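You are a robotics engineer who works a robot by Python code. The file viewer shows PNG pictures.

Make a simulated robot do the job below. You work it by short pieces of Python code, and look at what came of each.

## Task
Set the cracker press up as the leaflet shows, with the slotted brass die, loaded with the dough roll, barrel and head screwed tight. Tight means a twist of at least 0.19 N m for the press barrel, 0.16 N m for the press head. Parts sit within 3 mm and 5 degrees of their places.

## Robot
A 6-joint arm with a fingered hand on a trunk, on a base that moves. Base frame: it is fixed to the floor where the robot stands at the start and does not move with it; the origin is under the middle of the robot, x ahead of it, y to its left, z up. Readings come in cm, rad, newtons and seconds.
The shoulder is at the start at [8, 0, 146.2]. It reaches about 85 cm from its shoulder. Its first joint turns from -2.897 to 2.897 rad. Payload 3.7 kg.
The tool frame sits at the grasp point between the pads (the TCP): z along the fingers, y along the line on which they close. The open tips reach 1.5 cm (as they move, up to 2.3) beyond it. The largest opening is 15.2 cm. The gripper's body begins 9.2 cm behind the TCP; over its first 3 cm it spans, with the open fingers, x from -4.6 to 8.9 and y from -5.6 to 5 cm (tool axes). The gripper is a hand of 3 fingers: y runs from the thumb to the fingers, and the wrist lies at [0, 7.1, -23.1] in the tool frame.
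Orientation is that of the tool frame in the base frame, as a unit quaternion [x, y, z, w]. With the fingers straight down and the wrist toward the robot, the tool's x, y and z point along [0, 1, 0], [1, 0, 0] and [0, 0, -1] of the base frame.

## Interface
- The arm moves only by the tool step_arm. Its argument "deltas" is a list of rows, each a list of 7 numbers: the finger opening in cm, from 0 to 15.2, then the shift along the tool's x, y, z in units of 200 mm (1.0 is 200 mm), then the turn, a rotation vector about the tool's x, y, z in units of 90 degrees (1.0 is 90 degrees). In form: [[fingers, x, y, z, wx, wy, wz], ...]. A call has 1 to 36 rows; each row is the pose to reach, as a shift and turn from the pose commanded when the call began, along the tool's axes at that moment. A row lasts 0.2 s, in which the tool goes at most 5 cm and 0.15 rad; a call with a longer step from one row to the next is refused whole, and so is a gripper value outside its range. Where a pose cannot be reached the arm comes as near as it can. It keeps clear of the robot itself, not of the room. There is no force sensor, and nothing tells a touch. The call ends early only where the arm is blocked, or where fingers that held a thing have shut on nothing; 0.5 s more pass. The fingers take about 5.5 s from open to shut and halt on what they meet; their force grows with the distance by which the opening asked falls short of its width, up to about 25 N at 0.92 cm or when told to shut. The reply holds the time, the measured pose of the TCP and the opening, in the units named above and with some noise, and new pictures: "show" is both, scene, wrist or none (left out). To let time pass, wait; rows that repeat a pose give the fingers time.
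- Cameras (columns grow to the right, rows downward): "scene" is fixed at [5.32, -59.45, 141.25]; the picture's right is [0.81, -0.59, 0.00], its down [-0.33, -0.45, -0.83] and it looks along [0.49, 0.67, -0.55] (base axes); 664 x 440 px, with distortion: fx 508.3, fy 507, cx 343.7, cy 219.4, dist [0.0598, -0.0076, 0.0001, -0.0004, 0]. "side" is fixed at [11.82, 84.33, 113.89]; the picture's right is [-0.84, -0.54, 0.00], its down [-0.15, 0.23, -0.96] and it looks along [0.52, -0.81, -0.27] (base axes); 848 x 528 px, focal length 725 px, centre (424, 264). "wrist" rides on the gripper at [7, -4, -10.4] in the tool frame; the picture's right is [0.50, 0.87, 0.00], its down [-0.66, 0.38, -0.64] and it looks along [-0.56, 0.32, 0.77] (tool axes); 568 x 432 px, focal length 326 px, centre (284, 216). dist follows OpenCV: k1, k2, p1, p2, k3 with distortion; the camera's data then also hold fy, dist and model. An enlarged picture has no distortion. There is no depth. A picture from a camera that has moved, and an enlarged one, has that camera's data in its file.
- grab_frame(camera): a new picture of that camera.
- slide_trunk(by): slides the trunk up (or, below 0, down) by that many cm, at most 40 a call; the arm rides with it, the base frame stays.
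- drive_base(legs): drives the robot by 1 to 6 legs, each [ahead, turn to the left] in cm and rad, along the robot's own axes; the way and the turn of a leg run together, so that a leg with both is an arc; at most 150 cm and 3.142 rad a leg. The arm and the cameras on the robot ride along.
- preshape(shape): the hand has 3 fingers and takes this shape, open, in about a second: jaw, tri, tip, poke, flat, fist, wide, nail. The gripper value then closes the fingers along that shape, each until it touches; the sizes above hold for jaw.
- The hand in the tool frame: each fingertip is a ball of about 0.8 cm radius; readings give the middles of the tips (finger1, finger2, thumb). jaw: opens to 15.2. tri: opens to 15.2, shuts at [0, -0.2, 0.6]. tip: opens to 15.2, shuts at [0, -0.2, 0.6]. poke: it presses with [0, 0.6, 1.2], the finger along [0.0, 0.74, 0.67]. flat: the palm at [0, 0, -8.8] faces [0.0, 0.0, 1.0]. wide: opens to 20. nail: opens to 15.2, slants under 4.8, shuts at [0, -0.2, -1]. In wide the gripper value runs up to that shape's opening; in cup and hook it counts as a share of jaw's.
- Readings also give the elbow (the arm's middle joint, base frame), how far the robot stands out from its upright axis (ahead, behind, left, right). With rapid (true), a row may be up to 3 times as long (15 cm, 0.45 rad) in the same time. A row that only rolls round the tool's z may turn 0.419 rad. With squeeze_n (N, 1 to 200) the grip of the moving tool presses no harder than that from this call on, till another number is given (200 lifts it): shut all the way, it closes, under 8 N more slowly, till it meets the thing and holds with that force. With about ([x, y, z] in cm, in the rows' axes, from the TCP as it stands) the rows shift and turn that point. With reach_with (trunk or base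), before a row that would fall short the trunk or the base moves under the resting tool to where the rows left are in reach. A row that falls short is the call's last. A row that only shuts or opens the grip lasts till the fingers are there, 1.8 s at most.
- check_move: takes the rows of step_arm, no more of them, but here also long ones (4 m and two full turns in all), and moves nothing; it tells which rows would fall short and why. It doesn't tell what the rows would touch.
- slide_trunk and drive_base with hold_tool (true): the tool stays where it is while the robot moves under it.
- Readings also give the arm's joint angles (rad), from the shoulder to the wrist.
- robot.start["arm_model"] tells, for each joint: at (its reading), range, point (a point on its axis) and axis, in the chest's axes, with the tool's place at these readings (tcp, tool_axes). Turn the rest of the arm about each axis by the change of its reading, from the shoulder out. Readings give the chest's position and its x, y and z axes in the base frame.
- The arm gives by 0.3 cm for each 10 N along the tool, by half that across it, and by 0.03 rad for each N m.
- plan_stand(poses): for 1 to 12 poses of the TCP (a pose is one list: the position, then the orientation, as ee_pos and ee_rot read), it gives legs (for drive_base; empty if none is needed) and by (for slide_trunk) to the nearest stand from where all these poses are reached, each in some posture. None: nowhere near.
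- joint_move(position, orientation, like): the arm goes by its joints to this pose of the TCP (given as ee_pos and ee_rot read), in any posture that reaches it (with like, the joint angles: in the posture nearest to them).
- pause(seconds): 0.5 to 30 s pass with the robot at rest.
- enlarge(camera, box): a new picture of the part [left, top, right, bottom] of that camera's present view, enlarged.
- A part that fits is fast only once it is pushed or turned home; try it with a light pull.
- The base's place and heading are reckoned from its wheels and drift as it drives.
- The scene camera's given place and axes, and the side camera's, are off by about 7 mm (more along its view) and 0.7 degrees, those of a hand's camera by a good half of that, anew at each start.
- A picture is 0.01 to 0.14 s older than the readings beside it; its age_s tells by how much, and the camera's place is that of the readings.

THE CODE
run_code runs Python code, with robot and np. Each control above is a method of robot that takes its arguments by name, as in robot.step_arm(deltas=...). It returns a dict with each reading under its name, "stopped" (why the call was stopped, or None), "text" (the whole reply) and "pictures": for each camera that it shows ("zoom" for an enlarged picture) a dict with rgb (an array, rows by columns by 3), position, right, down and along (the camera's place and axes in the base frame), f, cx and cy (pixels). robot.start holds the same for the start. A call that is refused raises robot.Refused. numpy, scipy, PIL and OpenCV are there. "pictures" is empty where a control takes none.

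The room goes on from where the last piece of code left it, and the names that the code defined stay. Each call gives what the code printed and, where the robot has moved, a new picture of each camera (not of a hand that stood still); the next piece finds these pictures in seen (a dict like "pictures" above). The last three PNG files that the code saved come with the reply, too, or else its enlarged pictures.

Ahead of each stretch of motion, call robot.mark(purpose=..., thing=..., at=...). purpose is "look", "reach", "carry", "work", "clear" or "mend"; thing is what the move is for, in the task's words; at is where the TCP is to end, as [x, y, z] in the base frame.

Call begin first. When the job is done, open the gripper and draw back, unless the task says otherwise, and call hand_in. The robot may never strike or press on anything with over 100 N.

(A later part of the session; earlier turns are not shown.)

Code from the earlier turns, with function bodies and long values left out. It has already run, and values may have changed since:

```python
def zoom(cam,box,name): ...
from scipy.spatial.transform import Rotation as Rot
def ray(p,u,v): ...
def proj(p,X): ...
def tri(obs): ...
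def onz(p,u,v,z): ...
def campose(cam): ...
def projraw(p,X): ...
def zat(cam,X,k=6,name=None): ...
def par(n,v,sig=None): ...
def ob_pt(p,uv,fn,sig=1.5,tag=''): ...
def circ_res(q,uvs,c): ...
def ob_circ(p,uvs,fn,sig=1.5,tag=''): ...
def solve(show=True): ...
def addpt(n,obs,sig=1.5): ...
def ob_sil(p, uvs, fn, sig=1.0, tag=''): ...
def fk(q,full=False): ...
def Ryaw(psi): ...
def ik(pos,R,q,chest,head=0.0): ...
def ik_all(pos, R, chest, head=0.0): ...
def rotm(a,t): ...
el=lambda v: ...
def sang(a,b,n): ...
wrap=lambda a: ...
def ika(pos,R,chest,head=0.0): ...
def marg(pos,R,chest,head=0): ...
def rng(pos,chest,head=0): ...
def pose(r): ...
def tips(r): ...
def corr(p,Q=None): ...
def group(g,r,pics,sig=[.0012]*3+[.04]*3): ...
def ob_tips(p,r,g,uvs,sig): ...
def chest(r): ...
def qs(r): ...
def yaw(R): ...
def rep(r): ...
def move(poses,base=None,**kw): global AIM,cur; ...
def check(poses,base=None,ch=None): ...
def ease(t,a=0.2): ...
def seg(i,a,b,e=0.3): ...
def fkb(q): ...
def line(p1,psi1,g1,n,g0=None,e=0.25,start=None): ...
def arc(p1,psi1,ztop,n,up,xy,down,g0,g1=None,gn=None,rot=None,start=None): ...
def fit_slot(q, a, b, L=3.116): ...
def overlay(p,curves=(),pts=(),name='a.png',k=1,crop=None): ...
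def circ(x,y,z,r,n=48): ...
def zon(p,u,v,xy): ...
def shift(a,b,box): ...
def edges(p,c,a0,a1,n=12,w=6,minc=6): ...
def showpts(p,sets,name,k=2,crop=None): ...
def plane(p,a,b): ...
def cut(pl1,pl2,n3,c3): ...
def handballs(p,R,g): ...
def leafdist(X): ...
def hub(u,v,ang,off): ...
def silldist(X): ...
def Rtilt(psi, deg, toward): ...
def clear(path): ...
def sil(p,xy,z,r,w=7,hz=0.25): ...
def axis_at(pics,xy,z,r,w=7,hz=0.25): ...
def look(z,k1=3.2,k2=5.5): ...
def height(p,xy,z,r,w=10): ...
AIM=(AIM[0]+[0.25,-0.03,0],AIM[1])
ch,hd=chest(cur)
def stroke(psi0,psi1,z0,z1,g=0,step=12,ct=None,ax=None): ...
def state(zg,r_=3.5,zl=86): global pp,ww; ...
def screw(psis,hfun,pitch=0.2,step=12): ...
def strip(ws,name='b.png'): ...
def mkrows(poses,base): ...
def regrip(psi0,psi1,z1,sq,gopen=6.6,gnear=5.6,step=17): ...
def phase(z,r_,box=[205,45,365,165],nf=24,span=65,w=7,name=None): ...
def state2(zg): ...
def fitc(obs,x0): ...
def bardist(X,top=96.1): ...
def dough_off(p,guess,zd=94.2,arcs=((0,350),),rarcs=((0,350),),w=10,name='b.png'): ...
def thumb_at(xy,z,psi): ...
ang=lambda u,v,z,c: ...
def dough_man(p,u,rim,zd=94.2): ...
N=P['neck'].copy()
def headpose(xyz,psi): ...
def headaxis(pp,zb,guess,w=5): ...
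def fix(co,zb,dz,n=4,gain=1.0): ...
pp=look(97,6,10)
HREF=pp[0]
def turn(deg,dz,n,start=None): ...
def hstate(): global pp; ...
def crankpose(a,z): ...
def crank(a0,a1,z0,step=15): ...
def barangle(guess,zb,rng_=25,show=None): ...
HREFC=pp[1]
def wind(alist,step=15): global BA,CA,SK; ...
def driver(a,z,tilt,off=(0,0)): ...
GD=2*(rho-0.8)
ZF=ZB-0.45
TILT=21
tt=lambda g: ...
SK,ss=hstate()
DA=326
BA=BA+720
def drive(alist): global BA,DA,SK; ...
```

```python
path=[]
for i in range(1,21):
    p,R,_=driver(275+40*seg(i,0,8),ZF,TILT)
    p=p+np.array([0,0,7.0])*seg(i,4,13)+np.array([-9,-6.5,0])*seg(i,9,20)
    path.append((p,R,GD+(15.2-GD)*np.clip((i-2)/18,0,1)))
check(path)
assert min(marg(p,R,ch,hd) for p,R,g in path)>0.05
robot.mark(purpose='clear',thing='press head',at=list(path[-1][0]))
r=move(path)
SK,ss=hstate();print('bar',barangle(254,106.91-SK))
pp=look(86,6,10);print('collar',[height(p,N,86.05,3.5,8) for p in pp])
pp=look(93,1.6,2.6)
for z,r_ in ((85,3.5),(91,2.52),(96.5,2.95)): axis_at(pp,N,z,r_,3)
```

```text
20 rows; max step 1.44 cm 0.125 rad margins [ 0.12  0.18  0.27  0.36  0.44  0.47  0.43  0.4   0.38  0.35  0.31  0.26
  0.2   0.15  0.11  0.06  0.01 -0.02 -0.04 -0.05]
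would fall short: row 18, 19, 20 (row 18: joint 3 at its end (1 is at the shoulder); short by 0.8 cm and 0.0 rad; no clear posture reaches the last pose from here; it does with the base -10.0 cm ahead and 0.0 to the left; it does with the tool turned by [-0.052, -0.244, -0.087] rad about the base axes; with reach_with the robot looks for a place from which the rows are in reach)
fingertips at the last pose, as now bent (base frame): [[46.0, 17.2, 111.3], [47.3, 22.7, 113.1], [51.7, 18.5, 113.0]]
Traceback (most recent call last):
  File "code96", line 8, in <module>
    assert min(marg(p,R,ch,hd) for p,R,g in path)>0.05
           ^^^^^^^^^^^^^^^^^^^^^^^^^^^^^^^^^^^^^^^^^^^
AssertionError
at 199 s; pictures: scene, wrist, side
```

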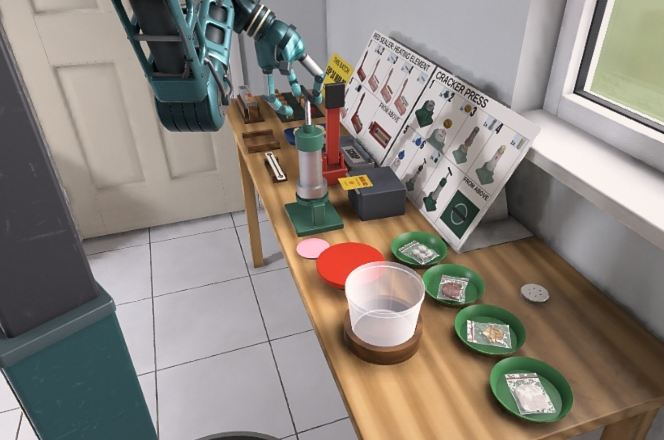

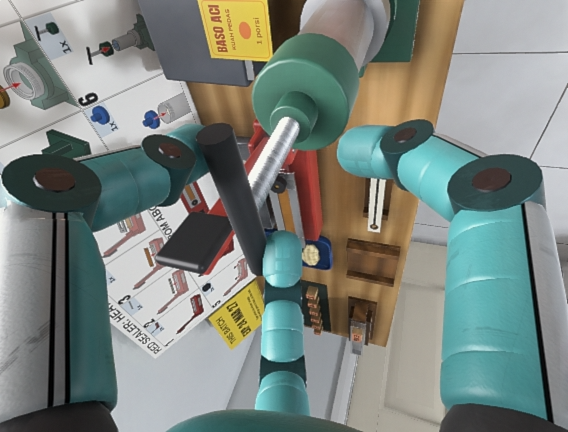

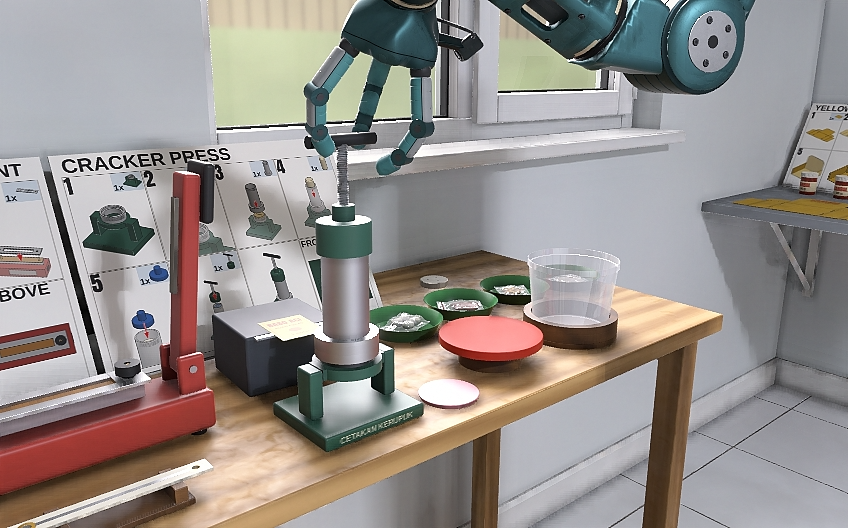

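```python
path=[]
for i in range(1,21):
    p,R,_=driver(275+40*seg(i,0,8)+25*seg(i,7,20),ZF,TILT*(1-seg(i,8,20)))
    p=p+np.array([0,0,8.0])*seg(i,3,13)+np.array([-12,15,0])*seg(i,9,20)
    path.append((p,R,GD+(15.2-GD)*np.clip((i-2)/18,0,1)))
u3=np.array([np.cos(np.radians(254)),np.sin(np.radians(254)),0])
def tdist(X): d=X-np.r_[N[:2],106.5];return np.linalg.norm(d-u3*np.clip(d@u3,-4,4))-0.65
cl=[round(float(min(tdist(X)-b for X,b in handballs(p,R,g))),1) for p,R,g in path];print(cl)
check(path)
assert min(marg(p,R,ch,hd) for p,R,g in path)>0.05 and min(cl[3:])>0.3
robot.mark(purpose='clear',thing='press head',at=list(path[-1][0]))
r=move(path)
SK,ss=hstate();print('bar',barangle(254,106.91-SK))
pp=look(86,6,10);print('collar',[height(p,N,86.05,3.5,8) for p in pp])
pp=look(93,1.6,2.6)
for z,r_ in ((85,3.5),(91,2.52),(96.5,2.95)): axis_at(pp,N,z,r_,3)
```

```text
[-0.5, -0.3, 0.1, 0.4, 0.9, 1.6, 1.7, 1.9, 2.6, 3.5, 4.7, 6.0, 6.3, 6.3, 7.0, 8.3, 10.1, 11.6, 12.5, 12.8]
20 rows; max step 2.43 cm 0.125 rad margins [0.12 0.18 0.27 0.35 0.43 0.45 0.41 0.38 0.36 0.34 0.32 0.26 0.21 0.18
 0.15 0.13 0.11 0.1  0.1  0.1 ]
every row is in reach
fingertips at the last pose, as now bent (base frame): [[44.6, 37.3, 114.1], [43.6, 43.1, 114.1], [49.3, 41.2, 114.0]]
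t 203.5 pos [ 45.75  40.54 114.71] yaw 189.8 zaxis [-0.003 -0.003 -1.   ] grip 15.13 tips [[7.24, 4.25, 0.62], [-7.31, 4.18, 0.71], [-0.07, -8.43, 0.6]] q [-0.993  0.55   1.873 -0.597 -1.916 -2.527] chest [14.08, 1.16, 147.69] stopped None
   err [-0.044 -0.013  0.032] [-0.003  0.003 -0.003]
head shift px [ 0.211 22.848  0.963] sank 0.402 cm stand [ 0.05  -0.026  0.996]
bar 253.0
collar [(86.044, 12), (86.056, 14)]
z 85 off [0.013 0.005] lateral [-0.014, 0.009] r [3.51, 3.51] [[34, 59], [18, 72]]
z 91 off [-0.013 -0.005] lateral [0.013, -0.009] r [2.55, 2.51] [[103, 95], [25, 76]]
z 96.5 off [-0.013 -0.005] lateral [0.013, -0.008] r [2.9, 2.97] [[43, 85], [44, 18]]
at 203 s; pictures: scene, wrist, side, a.png, b.png
```

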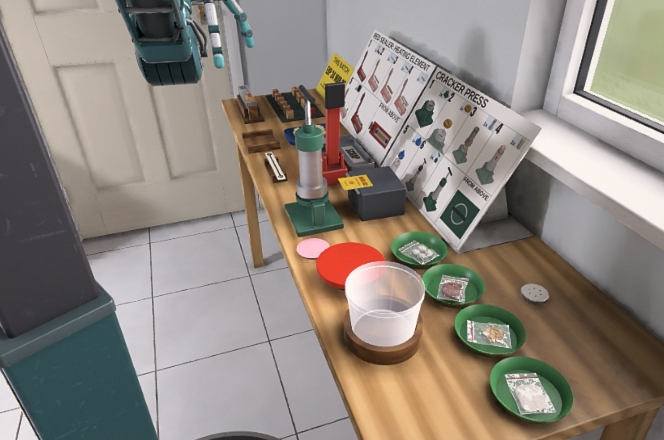

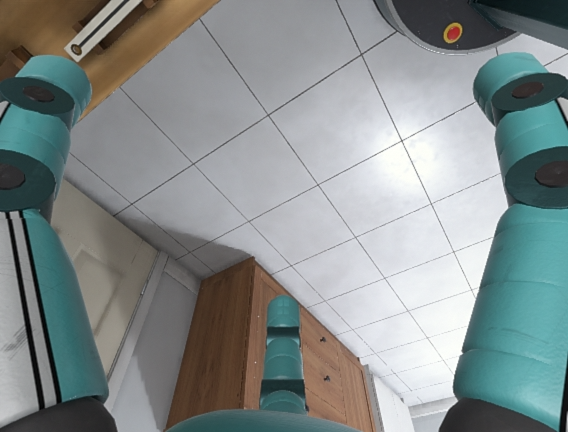

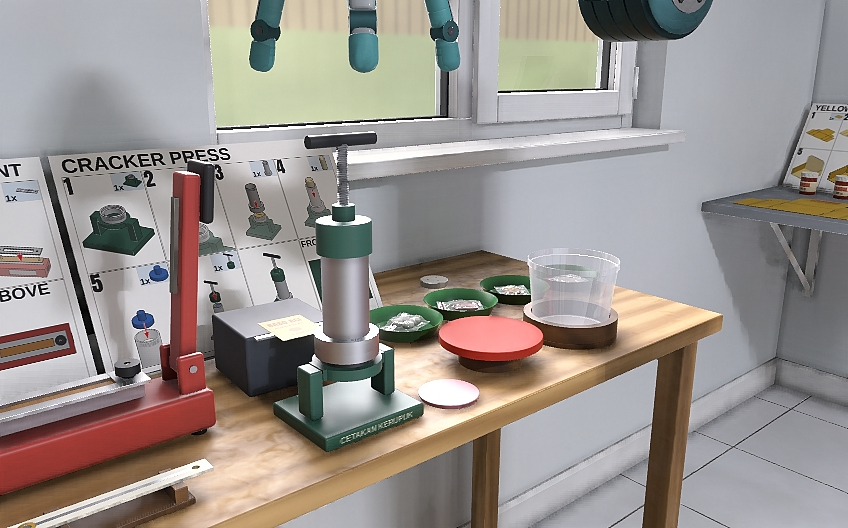

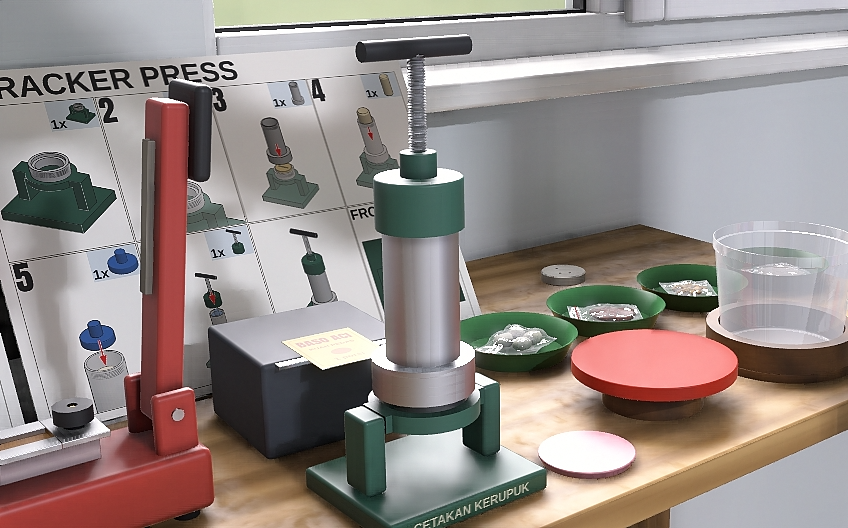

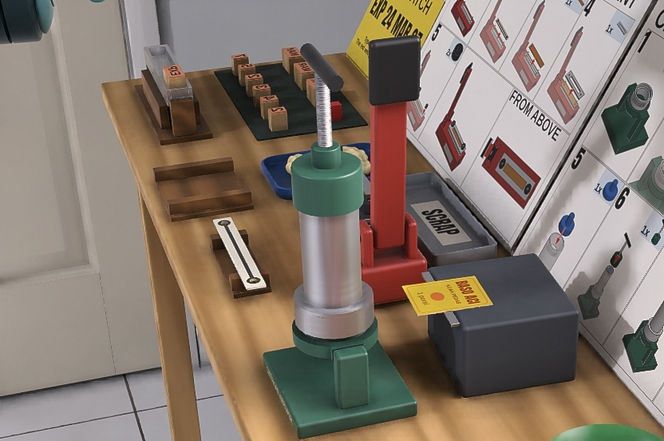

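Request:
hand_in()

```text
Handed in.
```

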